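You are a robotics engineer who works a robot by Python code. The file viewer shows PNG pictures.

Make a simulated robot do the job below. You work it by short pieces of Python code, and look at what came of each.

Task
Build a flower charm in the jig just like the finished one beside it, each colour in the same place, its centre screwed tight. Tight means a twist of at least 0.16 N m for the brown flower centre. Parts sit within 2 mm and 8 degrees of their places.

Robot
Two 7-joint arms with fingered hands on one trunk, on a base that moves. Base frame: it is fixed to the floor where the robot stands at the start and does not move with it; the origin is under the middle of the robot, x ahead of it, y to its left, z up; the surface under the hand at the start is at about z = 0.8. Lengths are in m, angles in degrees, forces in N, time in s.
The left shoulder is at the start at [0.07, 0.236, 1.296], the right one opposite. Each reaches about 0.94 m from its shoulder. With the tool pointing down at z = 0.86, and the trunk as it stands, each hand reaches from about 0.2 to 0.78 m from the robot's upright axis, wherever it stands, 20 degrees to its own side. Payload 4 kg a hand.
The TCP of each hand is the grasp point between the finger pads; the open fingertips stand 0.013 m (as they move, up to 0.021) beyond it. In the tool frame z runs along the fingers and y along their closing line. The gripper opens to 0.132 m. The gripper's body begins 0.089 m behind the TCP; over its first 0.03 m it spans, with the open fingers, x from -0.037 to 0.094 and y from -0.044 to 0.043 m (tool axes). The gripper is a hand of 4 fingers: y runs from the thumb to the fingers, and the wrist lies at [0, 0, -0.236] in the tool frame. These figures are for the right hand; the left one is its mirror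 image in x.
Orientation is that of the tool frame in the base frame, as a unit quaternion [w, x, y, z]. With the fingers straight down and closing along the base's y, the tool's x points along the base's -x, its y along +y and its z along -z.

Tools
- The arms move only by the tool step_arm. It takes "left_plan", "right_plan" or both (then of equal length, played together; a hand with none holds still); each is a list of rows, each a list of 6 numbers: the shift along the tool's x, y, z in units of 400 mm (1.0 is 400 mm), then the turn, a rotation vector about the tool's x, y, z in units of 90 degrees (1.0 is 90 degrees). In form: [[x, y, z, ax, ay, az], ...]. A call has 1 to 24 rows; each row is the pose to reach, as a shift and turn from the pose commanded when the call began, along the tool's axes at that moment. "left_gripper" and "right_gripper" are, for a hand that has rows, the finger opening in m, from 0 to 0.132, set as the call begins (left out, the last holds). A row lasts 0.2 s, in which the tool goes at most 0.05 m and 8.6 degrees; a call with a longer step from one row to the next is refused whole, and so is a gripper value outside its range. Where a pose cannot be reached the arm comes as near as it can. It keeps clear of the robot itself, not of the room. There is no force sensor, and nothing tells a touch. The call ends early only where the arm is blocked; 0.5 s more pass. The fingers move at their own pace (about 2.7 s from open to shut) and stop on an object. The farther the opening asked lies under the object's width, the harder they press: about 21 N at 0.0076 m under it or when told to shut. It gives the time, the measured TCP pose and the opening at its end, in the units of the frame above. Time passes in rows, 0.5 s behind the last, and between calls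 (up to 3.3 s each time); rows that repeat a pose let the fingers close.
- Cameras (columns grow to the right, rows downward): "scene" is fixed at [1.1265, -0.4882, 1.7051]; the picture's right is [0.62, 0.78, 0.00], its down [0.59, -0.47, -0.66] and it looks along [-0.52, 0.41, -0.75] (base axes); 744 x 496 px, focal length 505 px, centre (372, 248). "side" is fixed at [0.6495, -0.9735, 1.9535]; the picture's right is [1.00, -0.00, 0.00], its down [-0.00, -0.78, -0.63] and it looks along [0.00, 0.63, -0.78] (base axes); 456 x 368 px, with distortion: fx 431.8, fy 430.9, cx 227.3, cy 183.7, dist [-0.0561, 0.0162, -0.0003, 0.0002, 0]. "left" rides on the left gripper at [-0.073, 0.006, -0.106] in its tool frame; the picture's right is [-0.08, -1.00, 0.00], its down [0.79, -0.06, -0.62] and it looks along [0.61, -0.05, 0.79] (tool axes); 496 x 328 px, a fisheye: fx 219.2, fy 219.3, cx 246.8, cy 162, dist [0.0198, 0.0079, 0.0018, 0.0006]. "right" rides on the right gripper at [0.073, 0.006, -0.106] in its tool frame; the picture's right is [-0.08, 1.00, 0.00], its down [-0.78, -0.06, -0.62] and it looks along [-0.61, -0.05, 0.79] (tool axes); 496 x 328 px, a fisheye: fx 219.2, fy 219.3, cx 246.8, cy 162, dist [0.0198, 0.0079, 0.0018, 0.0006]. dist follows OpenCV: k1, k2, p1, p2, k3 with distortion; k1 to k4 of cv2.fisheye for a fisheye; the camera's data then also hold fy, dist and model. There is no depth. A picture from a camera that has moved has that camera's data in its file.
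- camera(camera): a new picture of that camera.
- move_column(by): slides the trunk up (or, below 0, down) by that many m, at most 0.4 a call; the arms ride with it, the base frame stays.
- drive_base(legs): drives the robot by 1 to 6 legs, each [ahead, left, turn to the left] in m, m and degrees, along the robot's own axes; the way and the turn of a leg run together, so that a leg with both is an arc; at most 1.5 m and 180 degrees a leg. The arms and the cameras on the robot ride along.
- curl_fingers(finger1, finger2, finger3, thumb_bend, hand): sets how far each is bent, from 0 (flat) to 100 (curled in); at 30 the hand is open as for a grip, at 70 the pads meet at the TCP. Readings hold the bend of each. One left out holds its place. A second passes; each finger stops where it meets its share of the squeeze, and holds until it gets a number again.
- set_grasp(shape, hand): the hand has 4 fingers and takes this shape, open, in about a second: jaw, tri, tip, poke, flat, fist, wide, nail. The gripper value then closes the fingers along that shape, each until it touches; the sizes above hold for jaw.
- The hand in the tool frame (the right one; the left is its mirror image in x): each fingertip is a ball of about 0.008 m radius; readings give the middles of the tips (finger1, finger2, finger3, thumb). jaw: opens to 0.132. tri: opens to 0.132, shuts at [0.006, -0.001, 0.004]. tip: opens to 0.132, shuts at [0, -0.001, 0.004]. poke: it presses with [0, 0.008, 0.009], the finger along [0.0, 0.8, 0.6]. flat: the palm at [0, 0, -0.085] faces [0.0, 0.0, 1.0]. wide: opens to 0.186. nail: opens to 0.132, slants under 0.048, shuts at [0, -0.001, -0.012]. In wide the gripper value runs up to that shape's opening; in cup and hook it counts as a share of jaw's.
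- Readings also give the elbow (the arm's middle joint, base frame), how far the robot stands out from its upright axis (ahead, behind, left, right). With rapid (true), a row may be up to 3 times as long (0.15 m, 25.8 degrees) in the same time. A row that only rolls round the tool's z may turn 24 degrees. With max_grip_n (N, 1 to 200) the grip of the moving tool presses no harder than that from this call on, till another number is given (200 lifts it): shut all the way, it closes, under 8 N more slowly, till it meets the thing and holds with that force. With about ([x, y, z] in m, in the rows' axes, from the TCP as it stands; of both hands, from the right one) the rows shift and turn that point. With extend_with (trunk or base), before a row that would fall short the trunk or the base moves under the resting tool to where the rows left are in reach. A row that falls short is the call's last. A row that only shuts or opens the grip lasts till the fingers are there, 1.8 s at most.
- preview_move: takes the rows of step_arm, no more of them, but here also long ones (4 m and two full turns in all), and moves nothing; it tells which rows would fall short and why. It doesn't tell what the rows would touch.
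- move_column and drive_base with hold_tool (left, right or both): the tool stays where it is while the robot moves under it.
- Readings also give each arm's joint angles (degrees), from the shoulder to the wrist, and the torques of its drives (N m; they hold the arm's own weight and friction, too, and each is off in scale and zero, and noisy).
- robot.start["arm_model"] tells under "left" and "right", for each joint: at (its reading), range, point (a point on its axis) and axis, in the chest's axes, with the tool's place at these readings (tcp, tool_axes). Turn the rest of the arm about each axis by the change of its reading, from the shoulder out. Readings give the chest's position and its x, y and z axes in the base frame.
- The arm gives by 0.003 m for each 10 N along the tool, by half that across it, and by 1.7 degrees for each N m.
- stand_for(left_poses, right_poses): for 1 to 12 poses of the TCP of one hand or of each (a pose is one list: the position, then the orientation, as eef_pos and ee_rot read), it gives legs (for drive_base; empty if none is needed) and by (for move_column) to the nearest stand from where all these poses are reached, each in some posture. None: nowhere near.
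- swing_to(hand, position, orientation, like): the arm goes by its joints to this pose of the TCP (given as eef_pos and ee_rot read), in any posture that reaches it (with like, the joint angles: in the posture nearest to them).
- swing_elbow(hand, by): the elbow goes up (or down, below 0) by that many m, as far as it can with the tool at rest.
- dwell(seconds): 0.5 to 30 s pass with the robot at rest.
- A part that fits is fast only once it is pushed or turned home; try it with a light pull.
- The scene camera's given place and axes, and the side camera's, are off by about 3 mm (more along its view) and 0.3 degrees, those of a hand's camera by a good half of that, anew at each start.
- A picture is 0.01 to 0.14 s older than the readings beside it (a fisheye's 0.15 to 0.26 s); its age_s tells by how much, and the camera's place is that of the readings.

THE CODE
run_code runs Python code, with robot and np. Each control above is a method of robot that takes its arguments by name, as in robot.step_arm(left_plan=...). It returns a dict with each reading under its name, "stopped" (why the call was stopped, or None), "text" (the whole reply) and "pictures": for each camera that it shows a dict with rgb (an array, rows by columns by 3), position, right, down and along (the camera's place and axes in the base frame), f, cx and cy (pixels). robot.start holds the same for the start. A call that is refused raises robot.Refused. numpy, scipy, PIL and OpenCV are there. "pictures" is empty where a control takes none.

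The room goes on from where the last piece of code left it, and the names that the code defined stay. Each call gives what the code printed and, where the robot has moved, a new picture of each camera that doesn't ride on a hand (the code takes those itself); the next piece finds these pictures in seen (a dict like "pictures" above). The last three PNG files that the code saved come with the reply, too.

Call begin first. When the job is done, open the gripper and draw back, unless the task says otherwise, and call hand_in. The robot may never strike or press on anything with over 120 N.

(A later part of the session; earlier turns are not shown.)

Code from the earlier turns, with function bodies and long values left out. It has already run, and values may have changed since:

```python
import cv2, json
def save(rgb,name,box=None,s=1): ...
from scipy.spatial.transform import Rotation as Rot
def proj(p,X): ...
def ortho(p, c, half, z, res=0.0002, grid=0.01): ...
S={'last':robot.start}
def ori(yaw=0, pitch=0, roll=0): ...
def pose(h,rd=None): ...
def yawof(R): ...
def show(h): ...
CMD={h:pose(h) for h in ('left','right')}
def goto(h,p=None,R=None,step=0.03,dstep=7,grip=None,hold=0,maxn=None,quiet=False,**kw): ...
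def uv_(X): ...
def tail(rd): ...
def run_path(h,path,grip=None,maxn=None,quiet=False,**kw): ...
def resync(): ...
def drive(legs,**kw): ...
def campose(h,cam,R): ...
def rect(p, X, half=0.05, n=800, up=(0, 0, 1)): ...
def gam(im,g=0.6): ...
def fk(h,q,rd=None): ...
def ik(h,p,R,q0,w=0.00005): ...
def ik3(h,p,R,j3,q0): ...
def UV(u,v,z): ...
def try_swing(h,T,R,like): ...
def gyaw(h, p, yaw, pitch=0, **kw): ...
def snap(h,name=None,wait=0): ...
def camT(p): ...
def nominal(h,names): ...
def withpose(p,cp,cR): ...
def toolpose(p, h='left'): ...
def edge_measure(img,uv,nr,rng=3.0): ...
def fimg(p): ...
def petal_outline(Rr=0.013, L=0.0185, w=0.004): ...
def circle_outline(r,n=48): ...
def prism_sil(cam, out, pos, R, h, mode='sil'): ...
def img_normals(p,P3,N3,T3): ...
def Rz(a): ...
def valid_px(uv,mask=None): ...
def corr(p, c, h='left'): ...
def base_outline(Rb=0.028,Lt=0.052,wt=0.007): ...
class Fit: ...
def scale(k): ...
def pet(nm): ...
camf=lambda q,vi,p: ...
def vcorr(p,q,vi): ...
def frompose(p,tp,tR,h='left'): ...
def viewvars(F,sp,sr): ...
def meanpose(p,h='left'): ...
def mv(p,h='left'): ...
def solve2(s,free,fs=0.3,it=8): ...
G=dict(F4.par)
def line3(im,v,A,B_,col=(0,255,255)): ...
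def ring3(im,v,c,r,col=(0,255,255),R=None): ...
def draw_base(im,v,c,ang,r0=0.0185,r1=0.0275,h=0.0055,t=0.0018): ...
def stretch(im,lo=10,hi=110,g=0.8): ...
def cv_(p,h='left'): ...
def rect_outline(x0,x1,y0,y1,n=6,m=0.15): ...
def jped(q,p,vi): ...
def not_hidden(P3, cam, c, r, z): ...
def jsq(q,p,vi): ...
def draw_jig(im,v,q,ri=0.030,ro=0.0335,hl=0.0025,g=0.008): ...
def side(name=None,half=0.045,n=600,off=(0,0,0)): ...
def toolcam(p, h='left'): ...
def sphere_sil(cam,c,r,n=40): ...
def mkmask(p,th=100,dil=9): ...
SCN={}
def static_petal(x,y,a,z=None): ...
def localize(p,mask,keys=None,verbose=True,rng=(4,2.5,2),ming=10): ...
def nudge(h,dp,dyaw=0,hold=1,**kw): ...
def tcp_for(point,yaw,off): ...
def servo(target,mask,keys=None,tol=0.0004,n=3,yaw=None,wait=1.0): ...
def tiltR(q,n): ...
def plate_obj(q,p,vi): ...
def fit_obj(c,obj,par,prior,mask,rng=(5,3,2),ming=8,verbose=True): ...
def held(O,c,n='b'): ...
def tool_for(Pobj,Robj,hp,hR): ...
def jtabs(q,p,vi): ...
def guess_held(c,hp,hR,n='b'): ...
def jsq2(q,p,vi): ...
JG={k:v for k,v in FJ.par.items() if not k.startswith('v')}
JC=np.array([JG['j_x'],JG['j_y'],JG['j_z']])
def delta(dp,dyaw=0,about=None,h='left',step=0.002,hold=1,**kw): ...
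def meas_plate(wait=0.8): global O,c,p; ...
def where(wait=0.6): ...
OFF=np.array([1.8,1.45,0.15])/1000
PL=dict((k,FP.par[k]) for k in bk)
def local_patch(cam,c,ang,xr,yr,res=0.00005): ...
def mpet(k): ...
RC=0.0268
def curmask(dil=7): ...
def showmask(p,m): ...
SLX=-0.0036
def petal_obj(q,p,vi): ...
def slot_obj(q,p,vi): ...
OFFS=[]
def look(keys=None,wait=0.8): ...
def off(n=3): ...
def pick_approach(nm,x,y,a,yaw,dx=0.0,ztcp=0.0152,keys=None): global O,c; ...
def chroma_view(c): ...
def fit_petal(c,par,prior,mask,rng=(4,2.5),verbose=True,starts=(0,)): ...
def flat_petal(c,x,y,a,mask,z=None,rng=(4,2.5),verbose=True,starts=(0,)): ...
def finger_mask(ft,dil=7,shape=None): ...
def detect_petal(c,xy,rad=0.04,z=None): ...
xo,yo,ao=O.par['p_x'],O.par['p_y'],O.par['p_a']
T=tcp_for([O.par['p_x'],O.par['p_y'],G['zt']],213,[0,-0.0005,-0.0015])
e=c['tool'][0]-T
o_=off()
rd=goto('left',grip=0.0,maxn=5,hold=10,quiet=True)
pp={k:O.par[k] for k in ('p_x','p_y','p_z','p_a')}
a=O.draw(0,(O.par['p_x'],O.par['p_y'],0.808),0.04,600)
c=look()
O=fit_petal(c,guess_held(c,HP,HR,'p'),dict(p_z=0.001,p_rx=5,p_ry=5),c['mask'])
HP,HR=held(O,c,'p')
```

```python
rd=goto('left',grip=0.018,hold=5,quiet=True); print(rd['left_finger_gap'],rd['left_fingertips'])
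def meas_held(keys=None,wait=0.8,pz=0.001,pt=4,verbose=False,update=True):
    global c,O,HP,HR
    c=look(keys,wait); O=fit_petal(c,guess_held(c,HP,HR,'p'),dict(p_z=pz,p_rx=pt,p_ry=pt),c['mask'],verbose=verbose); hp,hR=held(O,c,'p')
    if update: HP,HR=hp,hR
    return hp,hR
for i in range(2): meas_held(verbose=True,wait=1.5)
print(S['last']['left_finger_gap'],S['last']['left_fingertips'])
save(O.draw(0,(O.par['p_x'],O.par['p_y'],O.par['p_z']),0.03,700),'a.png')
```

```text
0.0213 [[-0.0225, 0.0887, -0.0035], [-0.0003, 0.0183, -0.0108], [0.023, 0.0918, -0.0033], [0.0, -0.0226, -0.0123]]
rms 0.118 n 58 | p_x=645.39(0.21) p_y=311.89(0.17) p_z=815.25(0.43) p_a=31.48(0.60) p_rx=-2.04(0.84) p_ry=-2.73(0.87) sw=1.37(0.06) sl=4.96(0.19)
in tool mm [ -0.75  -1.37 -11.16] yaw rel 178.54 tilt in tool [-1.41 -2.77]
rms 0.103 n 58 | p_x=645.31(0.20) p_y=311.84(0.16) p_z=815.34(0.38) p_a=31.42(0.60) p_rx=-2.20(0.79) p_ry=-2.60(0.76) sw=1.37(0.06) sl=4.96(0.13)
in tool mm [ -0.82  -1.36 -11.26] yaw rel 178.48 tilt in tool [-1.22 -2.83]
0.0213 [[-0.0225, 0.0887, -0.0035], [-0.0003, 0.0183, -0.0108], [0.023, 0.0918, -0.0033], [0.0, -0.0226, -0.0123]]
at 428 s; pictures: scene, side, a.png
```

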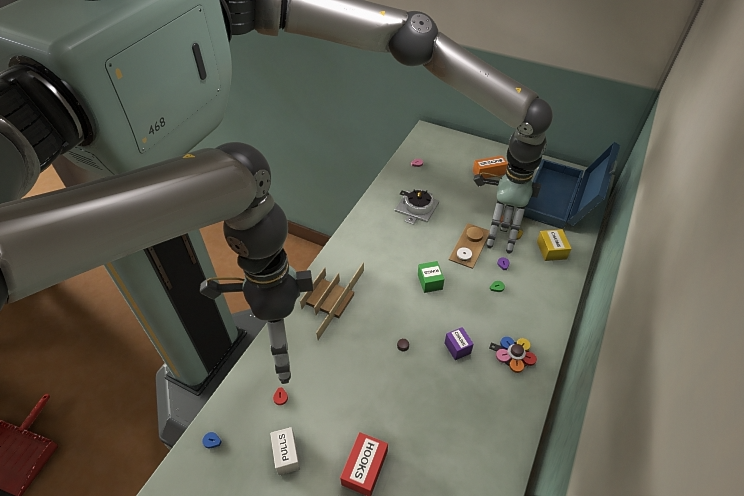

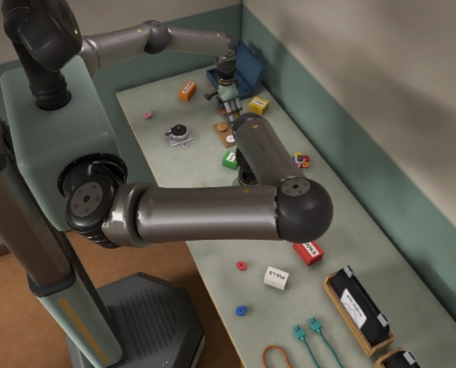

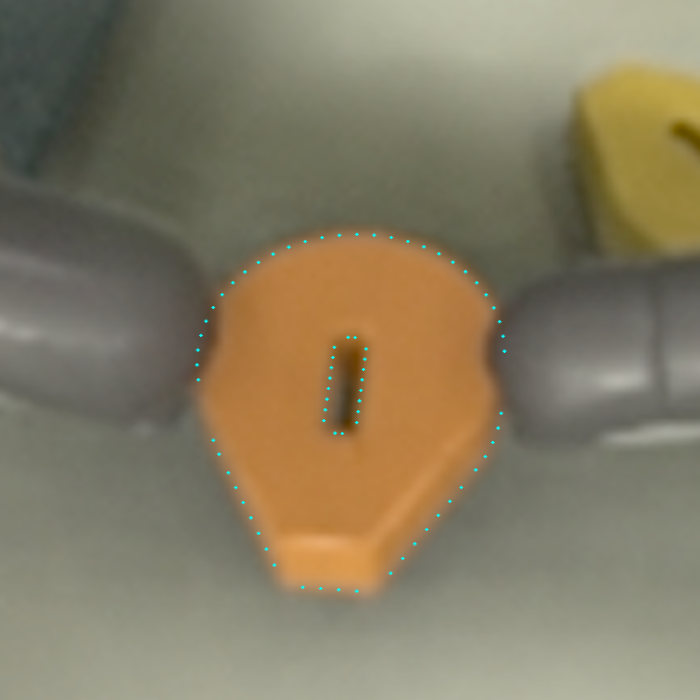

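```python
RIBANG={'pink':36,'orange':108,'red':180,'yellow':252,'blue':324}
def seat(nm):
    a=PL['b_a']+RIBANG[nm]; return np.array([PL['b_x'],PL['b_y'],PL['b_z']+G['ph']])+Rz(a).apply([RC,0,0]),a%360
def hull_mask(cam,P,dil=7):
    m=np.zeros((328,496),np.uint8); uv=proj(cam,P)
    if np.abs(uv).max()<3000: cv2.fillConvexPoly(m,cv2.convexHull(uv.astype(np.int32)),1)
    return cv2.dilate(m,cv2.getStructuringElement(cv2.MORPH_ELLIPSE,(dil,dil)))
def petal_pts(P,R):
    o=petal_outline(G['pR'],G['pL'],G['pw'])[0]; o=np.vstack([o,[[-G['pL'],G['pw']],[-G['pL'],-G['pw']]]])
    return R.apply(np.vstack([np.c_[o,np.zeros(len(o))],np.c_[o,np.full(len(o),-G['ph'])]]))+P
PLACED={}
HZ=-0.0105
def hold_look(wait=0.8,pz=0.00025,verbose=False,rng=(3,2)):
    global c,O,HP,HR
    p=snap('left',wait=wait); m=curmask(); v=cv_(p)
    m2=m|hull_mask(toolcam(p),petal_pts(HP,HR),9)
    for nm,(P,a) in PLACED.items(): m2=m2|hull_mask(v,petal_pts(P,Rz(a)),9)
    c=localize(p,m2,None,False); c['mask']=m; c['mask2']=m2; OFFS.append(c['tool'][0]-CMD['left'][0])
    cam=toolcam(p)['position']; hp=cam+(HP-cam)*(HZ-cam[2])/(HP[2]-cam[2])
    O=fit_petal(c,guess_held(c,hp,HR,'p'),dict(p_z=pz,p_rx=3,p_ry=3),m,rng=rng,verbose=verbose)
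    tp,tR=c['tool']; P=np.array([O.par['p_x'],O.par['p_y'],O.par['p_z']]); R=tiltR(O.par,'p')
    return P,R,tR.inv().apply(P-tp),tR.inv()*R
def slot_err(nm,P,R):
    # error of the slot's lower mouth in the rib's frame: radial, tangential, height over the plate
    Ps,a=seat(nm); d=Rz(-a).apply(P+R.apply([SLX,0,-G['ph']])-(Ps+Rz(a).apply([SLX,0,-G['ph']])))
    rv=(Rz(a).inv()*R).as_rotvec(degrees=True); return d,rv
def report(nm,P,R,hp,hR):
    d,rv=slot_err(nm,P,R)
    print('slot r,t,h',np.round(d*1000,2),'roll,pitch,yaw',np.round(rv,1),'| hand',np.round(hp*1000,2),'off',np.round(OFFS[-1]*1000,1),'rms %.2f/%d %.2f'%(c['L'].rms,c['L'].n,O.rms)); return d,rv
def seat_pose(nm,r=0,t=0,h=0,dyaw=0,pitch=0):
    Ps,a=seat(nm); Rr=Rz(a+dyaw)*Rot.from_euler('y',pitch,degrees=True)
    mouth=Ps+Rz(a).apply([SLX+r,t,-G['ph']+h])
    return tool_for(mouth-Rr.apply([SLX,0,-G['ph']]),Rr,HP,HR)
P,R,HP,HR=hold_look(verbose=True); print(HP)
delta([0,0,0.06],step=0.008)
tp,tR=seat_pose('orange',h=0.012); print(tp,yawof(tR),tR.apply([0,0,1]))
gyaw('left',tp+[0,0,0.035],yawof(tR)%360,step=0.02,dstep=5)
goto('left',tp-OFF,tR,step=0.008,hold=1,quiet=True); OFFS.clear()
P,R,hp,hR=hold_look(); report('orange',P,R,hp,hR)
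save(np.hstack([c['L'].draw(0,JC,0.06,700,0.8),O.draw(0,P,0.035,700)]),'a.png'); save(showmask(c,c['mask2']),'b.png',None,2)
```

```text
rms 0.192 n 58 | p_x=645.62(0.13) p_y=312.01(0.11) p_z=814.73(0.22) p_a=31.23(0.62) p_rx=-1.09(0.81) p_ry=-3.15(0.77) sw=1.30(0.08) sl=4.85(0.17)
[-0.0004 -0.0013 -0.0106]
[0.4906 0.1605 0.8421] 134.9074337696055 [-0.001   0.0554 -0.9985]
err mm [2.3 0.1 0.6] deg 0.41 | left t 435.5 p [0.4929 0.1606 0.8777] yaw 135.2 z-axis [-0.0034 -0.0029 -1.    ] gap 0.0214 J [88.1, 67.0, -111.5, 112.3, -68.6, -9.4, -26.2] elb [0.2435, 0.2396, 1.3019]
slot r,t,h [-0.39 -0.12 12.54] roll,pitch,yaw [2.  1.7 0.4] | hand [ -0.65  -1.02 -10.48] off [1.8 1.4 0.7] rms 0.35/97 0.20
at 438 s; pictures: scene, side, a.png, b.png
```

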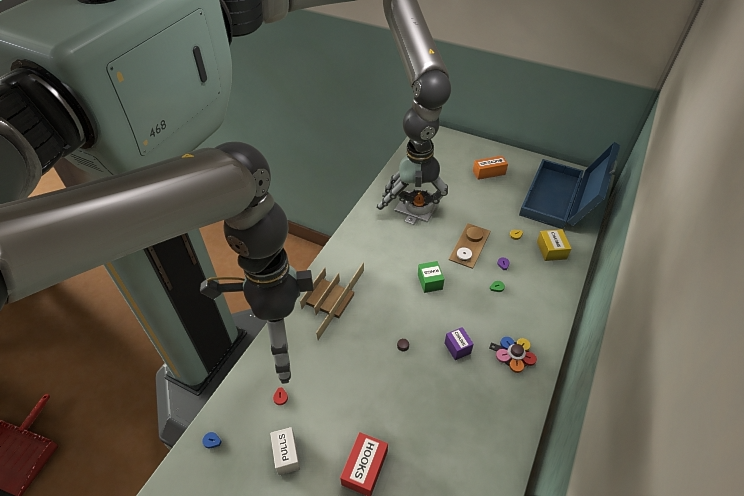

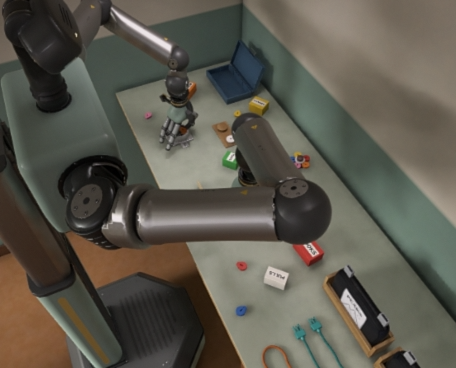

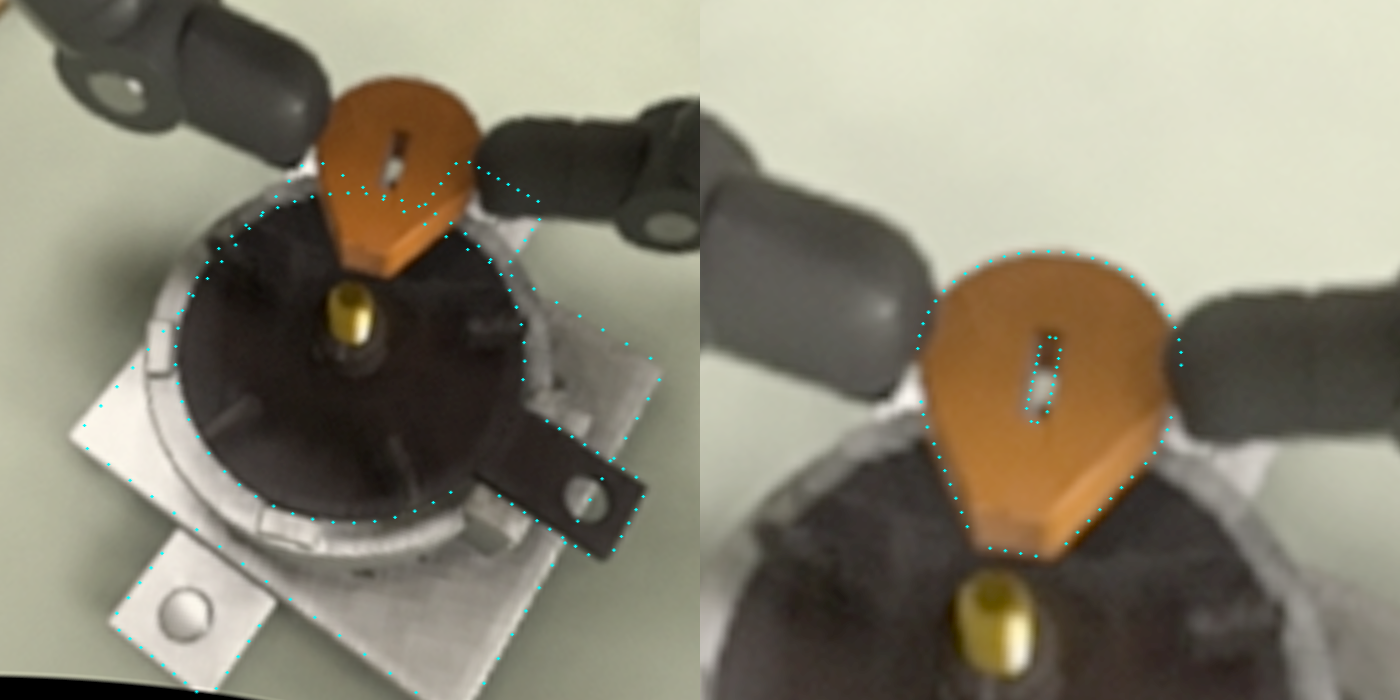

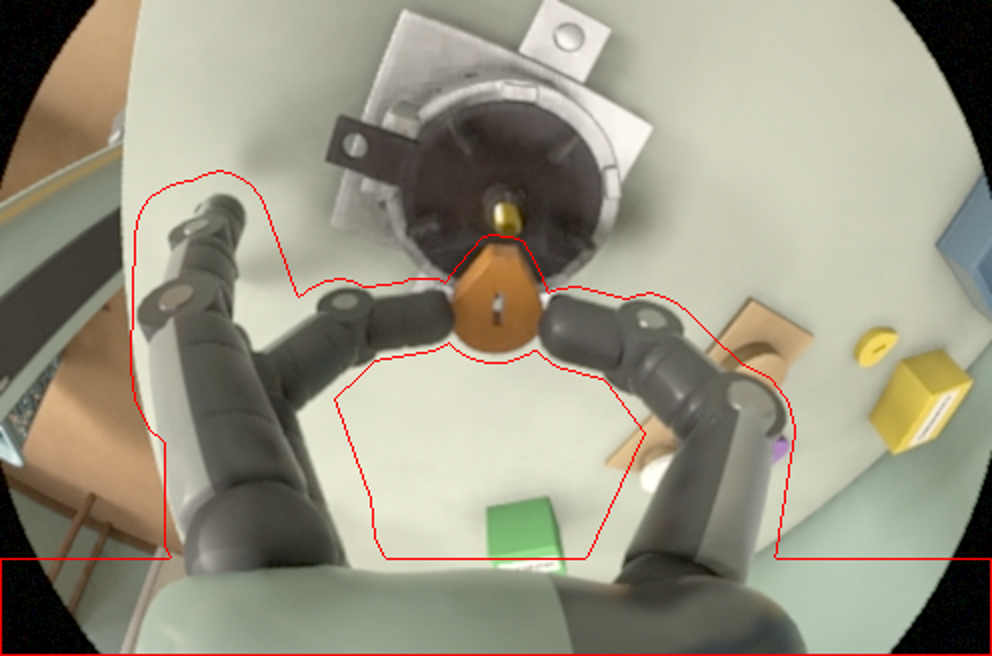

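```python
SQ=SCN.pop('sq')
def avgR(a,b,w=0.5): return a*Rot.from_rotvec((a.inv()*b).as_rotvec()*w)
def blend(hp,hR,w=0.5):
    global HP,HR
    HP=HP+(hp-HP)*w; HR=avgR(HR,hR,w)
def go_seat(nm,step=0.0015,hold=1,o=None,**kw):
    tp,tR=seat_pose(nm,**kw); return goto('left',tp-(off(4) if o is None else o),tR,step=step,hold=hold,quiet=True)
P,R,hp,hR=hold_look(wait=0.5); report('orange',P,R,hp,hR); blend(hp,hR)
for h in (0.009,0.0075):
    go_seat('orange',h=h); P,R,hp,hR=hold_look(); report('orange',P,R,hp,hR); blend(hp,hR,0.33)
v=rect(c,P,0.02,700); im=gam(v['rgb']).copy(); draw_base(im,v,[PL['b_x'],PL['b_y'],PL['b_z']],PL['b_a'],0.0185,0.028,0.0063,0.0016)
save(np.hstack([gam(v['rgb']),im]),'a.png')
```

```text
slot r,t,h [-0.46 -0.06 12.79] roll,pitch,yaw [2.  1.9 0.6] | hand [ -0.6   -1.04 -10.48] off [1.8 1.5 1. ] rms 0.32/71 0.21
slot r,t,h [-0.08 -0.43  9.25] roll,pitch,yaw [0.6 1.5 0.7] | hand [ -0.63  -1.13 -10.53] off [1.6 1.1 1. ] rms 0.31/69 0.19
slot r,t,h [-0.43  0.16  7.09] roll,pitch,yaw [0.2 2.  1.2] | hand [ -0.44  -1.09 -10.51] off [1.7 1.8 0.4] rms 0.32/69 0.17
at 442 s; pictures: scene, side, a.png
```

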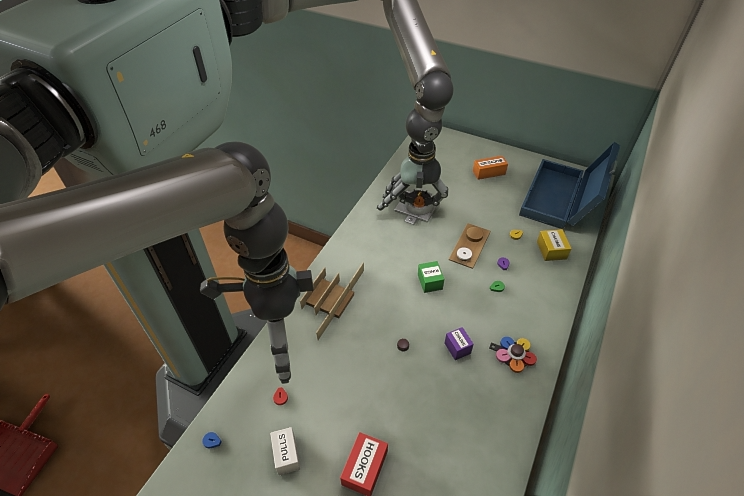

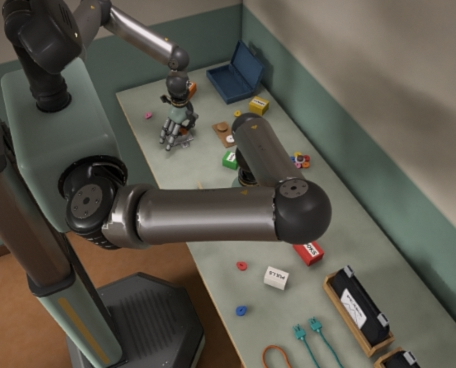

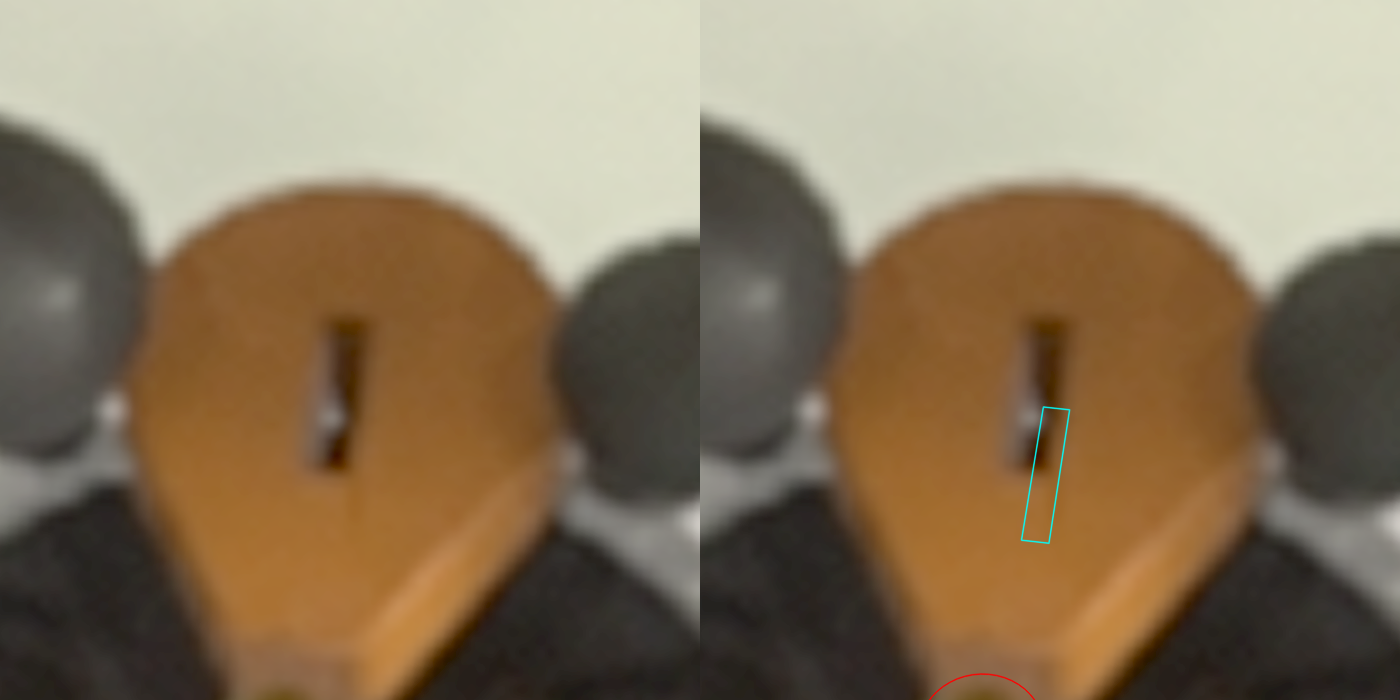

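```python
o_=off(4); ims=[]
for h in (0.0062,0.0052,0.0042):
    go_seat('orange',h=h,r=0.0002,o=o_,step=0.001); P,R,hp,hR=hold_look(); d,rv=report('orange',P,R,hp,hR); print(S['last']['left_joint torques'])
    ims.append(gam(rect(c,seat('orange')[0]+[0,0,0.005],0.022,500)['rgb']))
    if np.linalg.norm(hp-HP)>0.0008 or np.degrees((HR.inv()*hR).magnitude())>5: print('blocked?'); break
save(np.hstack(ims),'a.png')
```

```text
slot r,t,h [-0.33  0.06  6.02] roll,pitch,yaw [0.9 1.5 0.8] | hand [ -0.55  -1.03 -10.51] off [1.6 1.8 0.5] rms 0.42/68 0.15
[14.11, 2.27, 6.42, 1.29, -0.08, -0.04, -0.16]
slot r,t,h [-0.35  0.05  4.84] roll,pitch,yaw [1.  0.6 0.2] | hand [ -0.57  -0.97 -10.47] off [1.5 1.9 0.4] rms 0.44/68 0.20
[14.31, 2.44, 5.94, 1.08, -0.12, -0.05, -0.17]
slot r,t,h [-0.43 -0.5   3.65] roll,pitch,yaw [-0.8 -2.  -0.7] | hand [ -1.01  -1.21 -10.44] off [1.1 1.4 0.4] rms 0.40/65 0.15
[14.09, 2.33, 6.41, 1.33, -0.14, 0.01, -0.17]
at 446 s; pictures: scene, side, a.png
```

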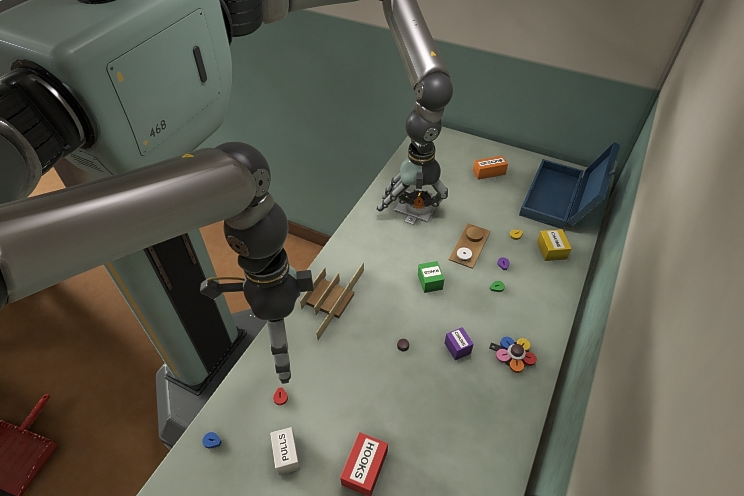

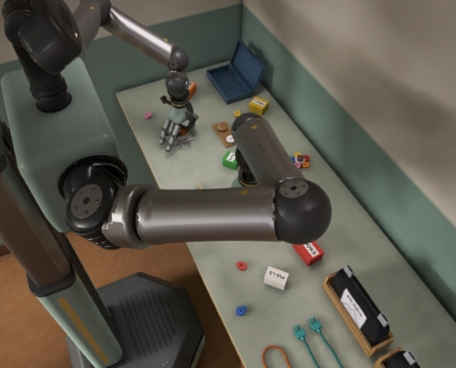

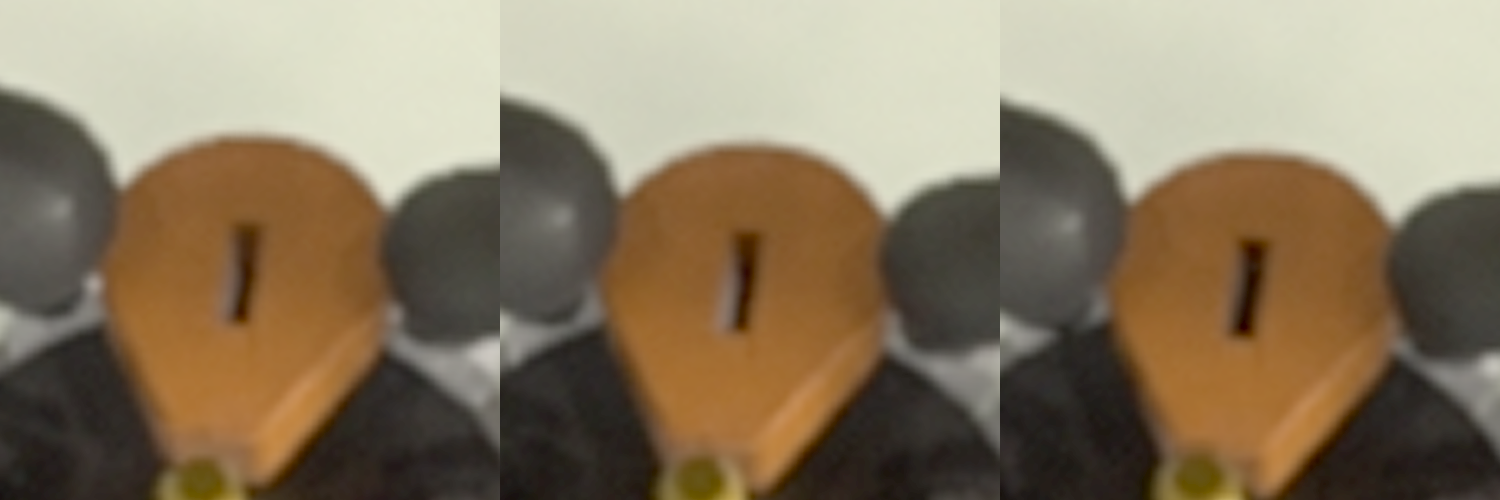

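```python
ims=[]
for h in (0.003,0.0015,0.0004):
    go_seat('orange',h=h,r=0.0002,t=0.0001,o=o_,step=0.001); P,R,hp,hR=hold_look(); d,rv=report('orange',P,R,hp,hR); print(S['last']['left_joint torques'])
    ims.append(gam(rect(c,seat('orange')[0],0.03,500)['rgb']))
    if np.linalg.norm(hp-HP)>0.0012 or np.degrees((HR.inv()*hR).magnitude())>7: print('blocked?'); break
save(np.hstack(ims),'a.png')
```

```text
slot r,t,h [-0.52 -0.25  2.52] roll,pitch,yaw [ 0.   0.3 -0.5] | hand [ -0.7   -1.11 -10.54] off [1.1 1.6 0.3] rms 0.33/62 0.19
[14.01, 2.72, 5.93, 0.97, -0.1, 0.03, -0.14]
slot r,t,h [-0.38 -0.25  2.  ] roll,pitch,yaw [ 0.4  0.9 -0.4] | hand [ -0.44  -1.07 -10.62] off [1.1 1.6 1.1] rms 0.41/64 0.19
[13.77, 2.5, 5.41, 1.32, -0.1, -0.06, -0.16]
slot r,t,h [-0.14 -0.2   1.04] roll,pitch,yaw [ 0.6 -2.5 -1. ] | hand [ -0.62  -1.22 -10.71] off [1.  1.5 1.4] rms 0.32/62 0.18
[12.16, 2.25, 4.88, 1.37, -0.09, 0.18, -0.13]
at 451 s; pictures: scene, side, a.png
```

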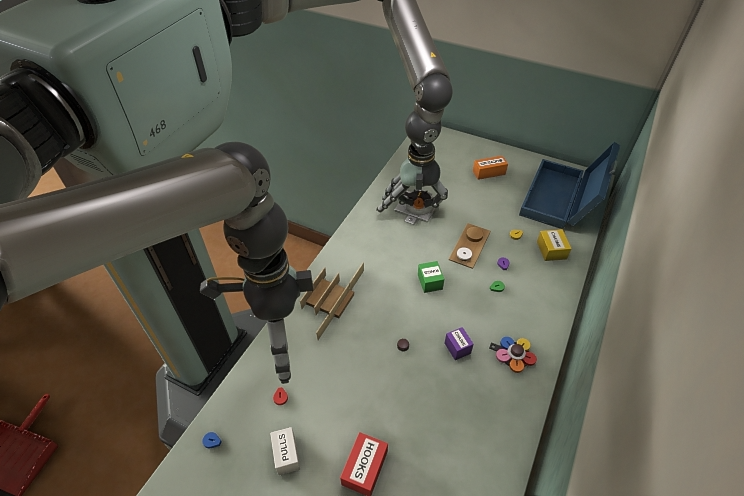

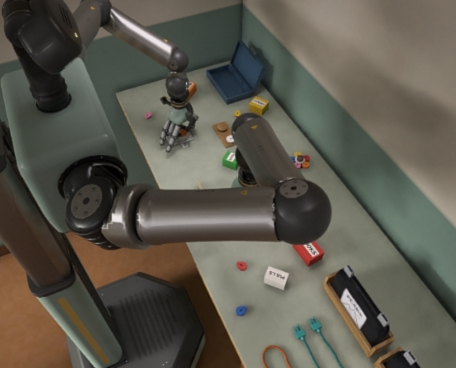

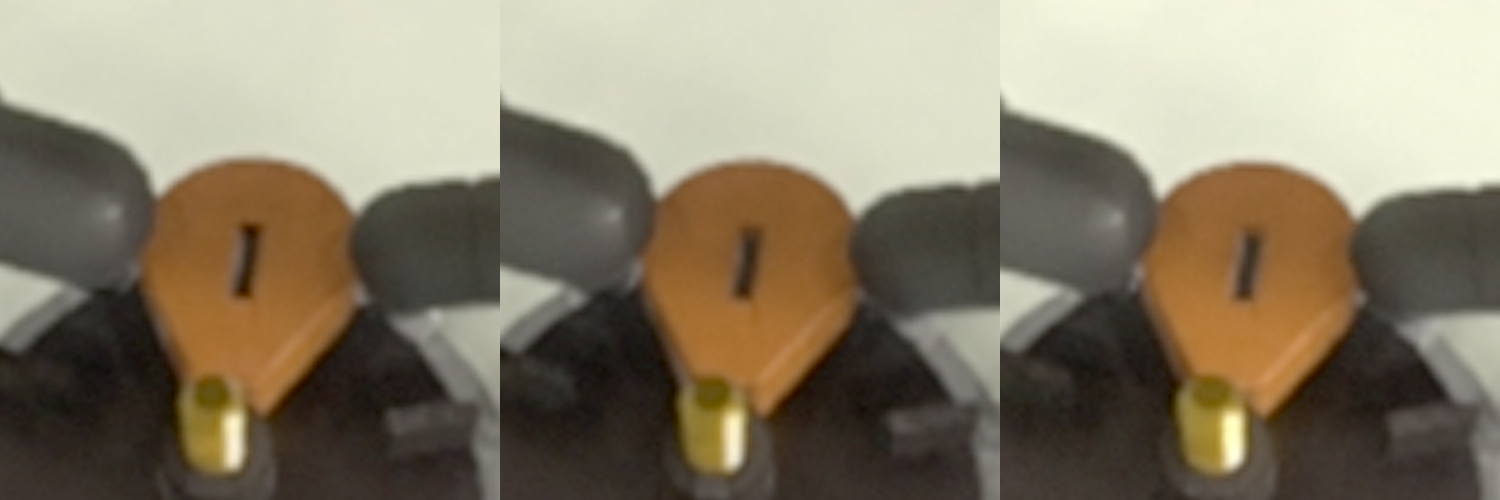

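```python
delta([0,0,0.0006],step=0.001)
rd=goto('left',grip=0.033,hold=8,quiet=True); print(rd['left_finger_gap'])
delta([0,0,0.012],step=0.002); delta([0,0,0.03],step=0.008)
def inspect(views,tag,grip=None):
    out=[]
    for i,(yaw,pit,z,of) in enumerate(views):
        x=ori(yaw).apply([1,0,0]); Pq=np.array([JC[0],JC[1],z])+of*x
        gyaw('left',Pq,yaw,pit,quiet=True,grip=grip if i==0 else None)
        p=snap('left','%s%d'%(tag,i),wait=1.2); p['m']=curmask(); out.append(p)
    return out
vs=inspect([(133,0,0.885,0.03),(225,30,0.885,-0.015),(300,25,0.885,-0.01)],'o_',grip=0.047)
save(np.hstack([gam(rect(cv_(p),JC+[0,0,0.008],0.045,600)['rgb'],0.7) for p in vs]),'a.png')
```

```text
0.0338
at 467 s; pictures: scene, side, a.png
```

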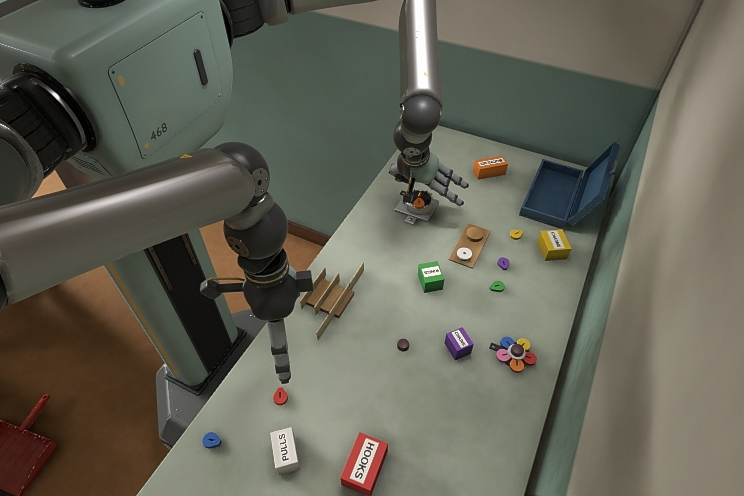

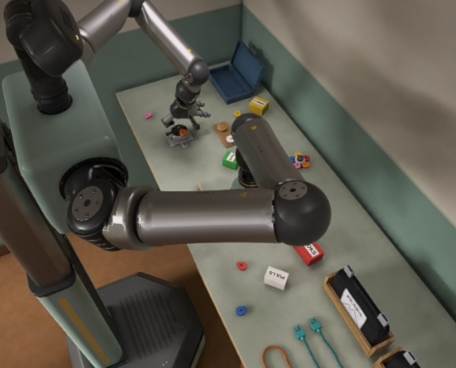

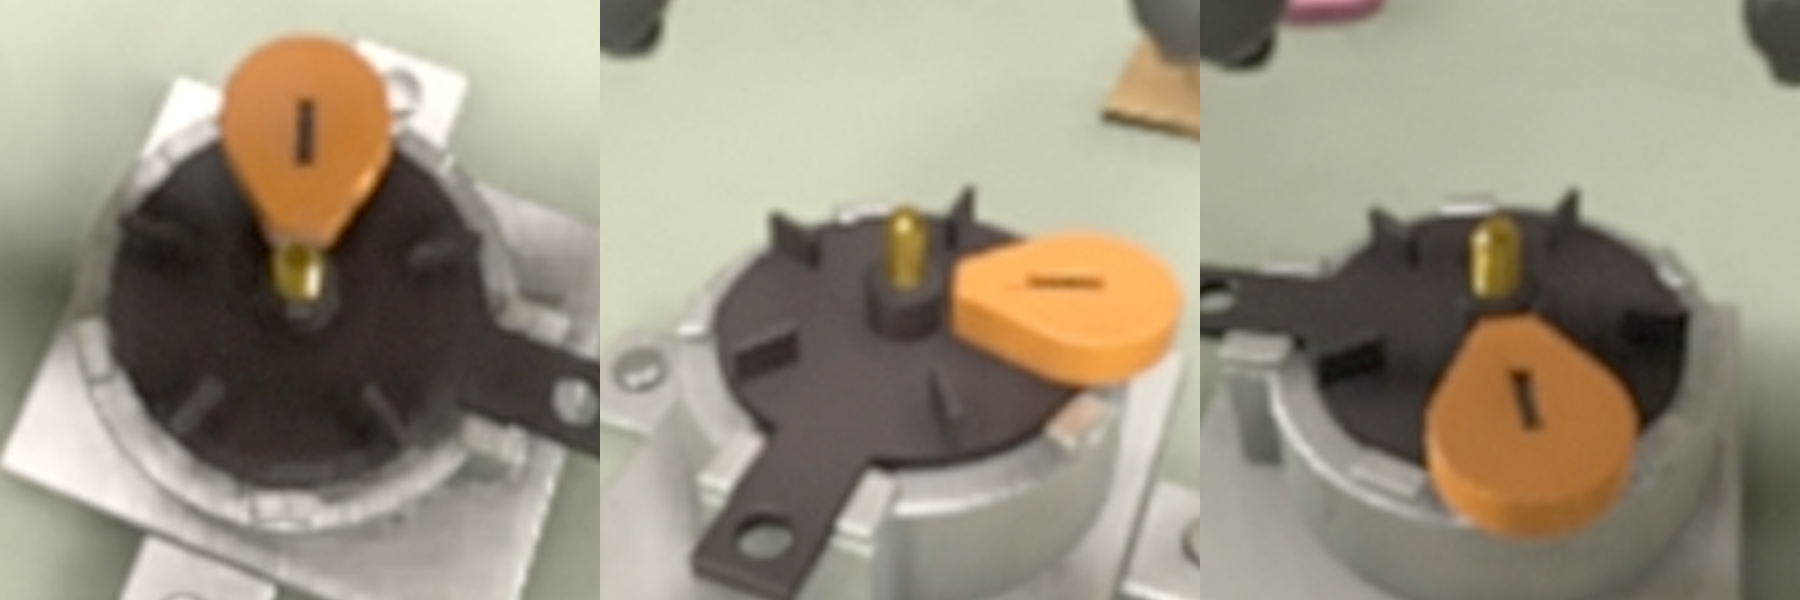

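```python
def seg_clear(P3,cam,centres,r,ztop,zbot):
    ok=np.ones(len(P3),bool)
    for cc in centres:
        for zz in np.linspace(zbot,ztop,5):
            s=(zz-P3[:,2])/(cam[2]-P3[:,2]); Q=P3+(cam-P3)*s[:,None]
            ok&=(np.hypot(Q[:,0]-cc[0],Q[:,1]-cc[1])>r)|(s<-1e-6)
    return ok
CENTRE_R=[0.0045,0.021]
def occl(P3,cam,skip=None):
    ok=np.ones(len(P3),bool); z0=PL['b_z']
    for nm,(P,a) in PLACED.items():
        if nm==skip: continue
        ok&=seg_clear(P3,cam,[P],0.0148,z0+0.0085,z0-0.0005)&seg_clear(P3,cam,[P-Rz(a).apply([0.012,0,0])],0.009,z0+0.0085,z0)
    ok&=seg_clear(P3,cam,[JC],CENTRE_R[0],z0+CENTRE_R[1],z0+0.006)
    return ok
def placed_objs(nm):
    def sil(q,p,vi):
        qq={'p_'+k:q[nm+'_'+k] for k in ('x','y','z','a','rx','ry')}; o=petal_obj(qq,p,vi)
        return o+(occl(o[0],p['position'],nm),)
    def slot(q,p,vi):
        qq={'p_'+k:q[nm+'_'+k] for k in ('x','y','z','a','rx','ry')}; qq.update(sw=q['sw'],sl=q['sl']); o=slot_obj(qq,p,vi)
        return o+(occl(o[0],p['position'],nm),)
    return sil,slot
def plate_occ(q,p,vi):
    o=plate_obj(q,p,vi); return o+(occl(o[0],p['position']),)
SCN['b']=lambda q,p,vi: plate_occ(PL,p,vi)
PQ=dict(sw=0.00135,sl=0.0052)
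def fit_assembly(vs,freeplate=True):
    par=dict(PL); par.update(PQ); ob={k:v for k,v in SCN.items() if not k.startswith('on_')}; ob['b']=plate_occ; free=['sw','sl']; prior=dict(sw=0.0002,sl=0.0002)
    for nm,(P,a) in PLACED.items():
        if nm+'_x' not in par: par.update({nm+'_x':P[0],nm+'_y':P[1],nm+'_z':P[2],nm+'_a':a,nm+'_rx':0,nm+'_ry':0})
        ob['on_'+nm],ob['on_s'+nm]=placed_objs(nm); free+=[nm+'_'+k for k in ('x','y','z','a','rx','ry')]; prior.update({nm+'_rx':3,nm+'_ry':3})
    if freeplate: free+=['b_x','b_y','b_a']; prior.update(b_x=0.0004,b_y=0.0004,b_a=0.5)
    A=Fit(par,scale,ob,[cv_(p) for p in vs],lambda q,vi,p:vcorr(p,q,vi),prior); vk=viewvars(A,0.0006,0.06)
    m=vs[0]['m']
    for r_,fs in ((3,1),(2,0.4),(1.6,0.3)): A.measure(r_,m,10,0.35); A.solve(free+vk,fs,4)
    print('rms %.2f plate'%A.rms,np.round([(A.par[k]-PL[k])*s for k,s in (('b_x',1000),('b_y',1000),('b_a',1))],2))
    for k in ('b_x','b_y','b_a'): PL[k]=A.par[k]
    for k in free:
        if not k.startswith('b_'): PQ[k]=A.par[k]
    for nm in PLACED:
        P=np.array([PQ[nm+'_'+k] for k in 'xyz']); R=tiltR(PQ,nm); PLACED[nm]=(P,PQ[nm+'_a']); Ps,a=seat(nm)
        print(nm,'r,t,h',np.round(Rz(-a).apply(P-Ps)*1000,2),'roll,pitch,yaw',np.round((Rz(a).inv()*R).as_rotvec(degrees=True),1))
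        s1,s2=placed_objs(nm); SCN['on_'+nm]=lambda q,p,vi,s1=s1: s1(PQ,p,vi); SCN['on_s'+nm]=lambda q,p,vi,s2=s2: s2(PQ,p,vi)
    return A
PLACED['orange']=seat('orange')
A=fit_assembly(vs)
save(np.hstack([A.draw(i,JC+[0,0,0.008],0.045,600) for i in range(3)]),'a.png')
```

```text
rms 0.29 plate [0.56 0.2  0.12]
orange r,t,h [ 0.52 -0.13  1.2 ] roll,pitch,yaw [1.2 2.  1.1]
at 467 s; pictures: a.png
```

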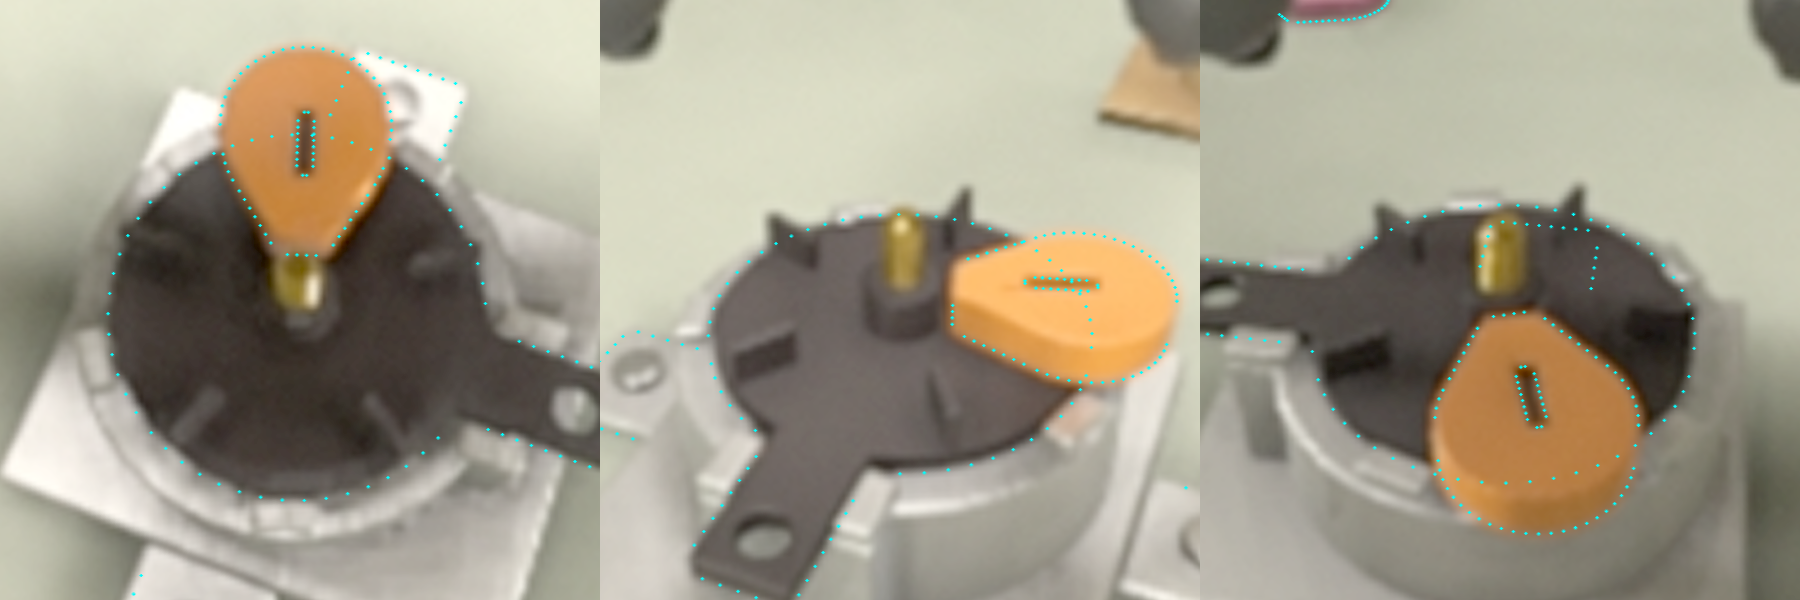

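```python
def press_petal(nm,yaw,depth=0.003,r=0.0225):
    P,a=PLACED[nm]; pt=np.array([PL['b_x'],PL['b_y'],P[2]])+Rz(a).apply([r,0,0])
    T=tcp_for(pt,yaw,[0,-0.0005,-0.003])
    gyaw('left',T-OFF+[0,0,0.03],yaw,quiet=True); goto('left',grip=0.004,hold=6,quiet=True)
    gyaw('left',T-OFF+[0,0,0.004],yaw,quiet=True,step=0.006); t0=np.array(S['last']['left_joint torques'])
    c=look(); o=OFFS[-1]; print('off',o*1000)
    for h in np.arange(0,-depth-1e-6,-0.0015):
        gyaw('left',T-o+[0,0,h],yaw,quiet=True,step=0.0015); print(h,np.round(np.array(S['last']['left_joint torques'])-t0,1),np.round((pose('left')[0]-T)*1000,1),S['last']['left_fingertips'][1],S['last']['left_fingertips'][3])
    gyaw('left',T-o+[0,0,0.006],yaw,quiet=True,step=0.002); gyaw('left',T-o+[0,0,0.04],yaw,quiet=True,step=0.01)
press_petal('orange',313,0.0045)
vs=inspect([(300,25,0.885,-0.01),(225,30,0.885,-0.015),(133,0,0.885,0.03)],'o2_',grip=0.047)
A=fit_assembly(vs)
save(np.hstack([gam(rect(cv_(p),JC+[0,0,0.008],0.045,600)['rgb'],0.7) for p in vs]),'a.png')
```

```text
off [2.5516 1.741  0.3753]
0.0 [ 0.2 -0.3 -0.2  0.2 -0.1  0.1  0. ] [-1.2  0.3  0.2] [0.0002, 0.0099, -0.0111] [0.0003, -0.0119, -0.013]
-0.0015 [-0.7 -1.  -0.3 -0.1 -0.1  0.   0. ] [-1.1  0.3 -0.1] [0.0002, 0.0099, -0.0111] [0.0003, -0.0119, -0.013]
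-0.003 [-0.7 -0.7 -0.8 -0.  -0.  -0.   0. ] [-1.2  0.1 -0.3] [0.0002, 0.0099, -0.0111] [0.0001, -0.0111, -0.0126]
-0.0045000000000000005 [-2.5 -0.4 -2.  -0.1  0.2  0.1  0. ] [-1.  -0.1 -1. ] [0.0002, 0.0099, -0.0111] [0.0001, -0.0111, -0.0126]
rms 0.30 plate [ 0.18  0.03 -0.09]
orange r,t,h [ 0.63 -0.59  1.24] roll,pitch,yaw [1.2 1.7 0.8]
at 492 s; pictures: scene, side, a.png
```

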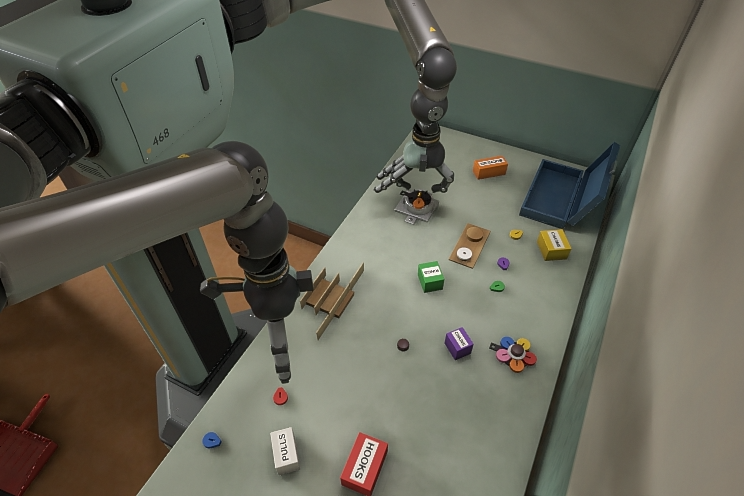

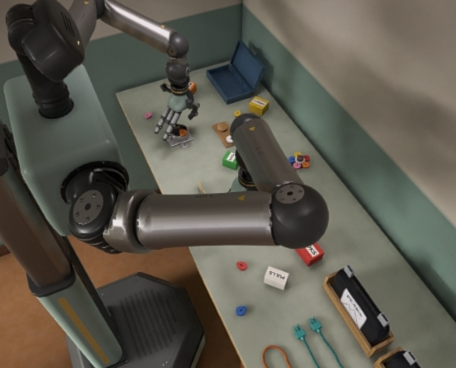

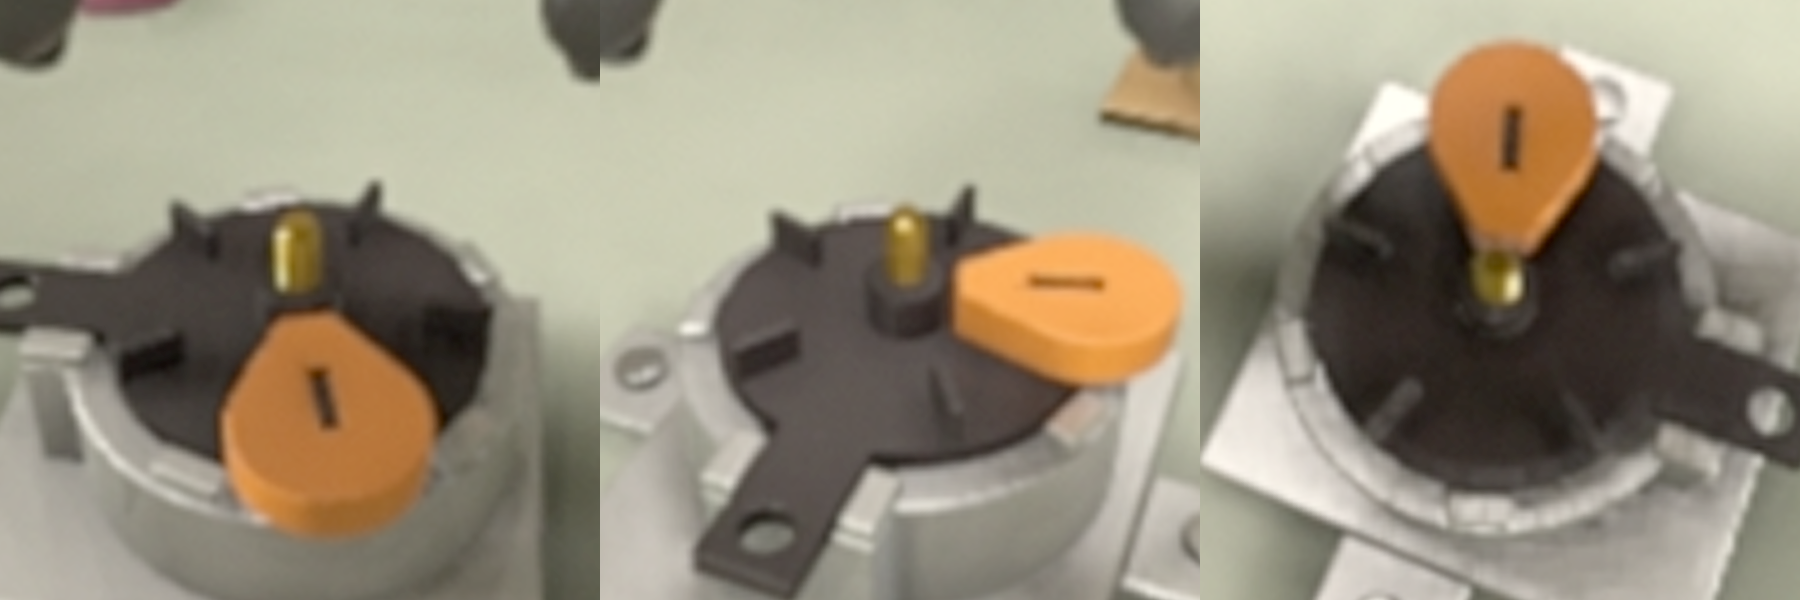

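```python
HOFF=0.0011
def seat(nm):
    a=PL['b_a']+RIBANG[nm]; return np.array([PL['b_x'],PL['b_y'],PL['b_z']+G['ph']+HOFF])+Rz(a).apply([RC,0,0]),a%360
def detect_petal(c,xy,rad=0.04,z=None):
    z=G['zt'] if z is None else z
    res=0.0004; im=ortho(c,xy,rad+0.025,z+G['ph'],res,0); n=im.shape[0]
    f=im.astype(float)+6; ch=f/f.sum(2,keepdims=True); dist=np.linalg.norm(ch-np.median(ch.reshape(-1,3),0),axis=2)
    m=((dist>0.085)&(im.max(2)>50)).astype(np.uint8); m=cv2.morphologyEx(m,cv2.MORPH_CLOSE,np.ones((9,9),np.uint8))
    k,lab,st,cen=cv2.connectedComponentsWithStats(m)
    ids=[i for i in range(1,k) if 400e-6<st[i,4]*res**2<1200e-6]
    i=min(ids,key=lambda i:np.hypot(*(cen[i]-(n-1)/2))); m=(lab==i); ce=cen[i]
    cw=np.array([xy[0]-(ce[1]-(n-1)/2)*res,xy[1]-(ce[0]-(n-1)/2)*res])
    d=(c['position'][:2]-cw)/(c['position'][2]-z)*G['ph']
    out=petal_outline(G['pR'],G['pL'],G['pw'])[0]; out=np.vstack([out,[[-G['pL'],G['pw']],[-G['pL'],-G['pw']]]]); cand=[]
    for a in range(0,360,3):
        P=Rz(a).apply(np.c_[out,np.zeros(len(out))])[:,:2]; P=np.vstack([P,P+d])
        px=cv2.convexHull(np.c_[-P[:,1]/res,-P[:,0]/res].astype(np.float32)); M_=cv2.moments(px); cc=np.array([M_['m10'],M_['m01']])/M_['m00']
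        t=np.zeros((n,n),np.uint8); cv2.fillConvexPoly(t,((px[:,0]-cc+ce)*16).astype(np.int32),1,8,4)
        cand.append(((m&(t>0)).sum()/(m|(t>0)).sum(),cw[0]+cc[1]*res,cw[1]+cc[0]*res,a))
    best=max(cand); print('detect iou %.2f'%best[0],np.round(best[1:],4)); return best[1:]
def safe_look(keys=None,wait=0.8):
    try: return look(keys,wait)
    except ValueError:
        p=snap('left'); c=cv_(p); c['mask']=curmask(); c['tool']=meanpose(p); OFFS.append(c['tool'][0]-CMD['left'][0]); print('(no landmarks)'); return c
def hover_petal(x,y,yaw,z=0.875):
    global c,O
    P=CMD['left'][0].copy(); 
    if P[2]<0.89: P[2]=0.89; gyaw('left',P,S['yaw_left'],quiet=True)
    gyaw('left',(x,y,0.90),yaw,quiet=True); gyaw('left',(x,y,z),yaw,quiet=True,grip=0.036,maxn=5,hold=3)
    c=safe_look(); x,y,a=detect_petal(c,(x,y)); O=flat_petal(c,x,y,a,c['mask'],starts=(-6,0,6))
    save(O.draw(0,(x,y,0.808),0.05,600),'a.png'); save(gam(c['rgb']),'b.png',None,2); show('left')
    return O.par['p_x'],O.par['p_y'],O.par['p_a']
del SCN['pink']
xo,yo,ao=hover_petal(JG['pink_x'],JG['pink_y'],241.5)
```

```text
detect iou 0.95 [ 0.3419  0.2961 69.    ]
rms 0.220 n 74 | p_x=341.45(0.09) p_y=295.65(0.14) p_z=808.58(0.28) p_a=68.36(0.82) sw=1.23(0.08) sl=5.26(0.17)
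left t 498.4 p [0.3422 0.2967 0.8747] yaw -118.7 z-axis [ 0.001  -0.0017 -1.    ] gap 0.0359 J [89.4, 92.9, -110.3, 104.2, -69.6, -5.0, 46.6] elb [0.089, 0.2128, 1.2918]
at 498 s; pictures: scene, side, a.png, b.png
```

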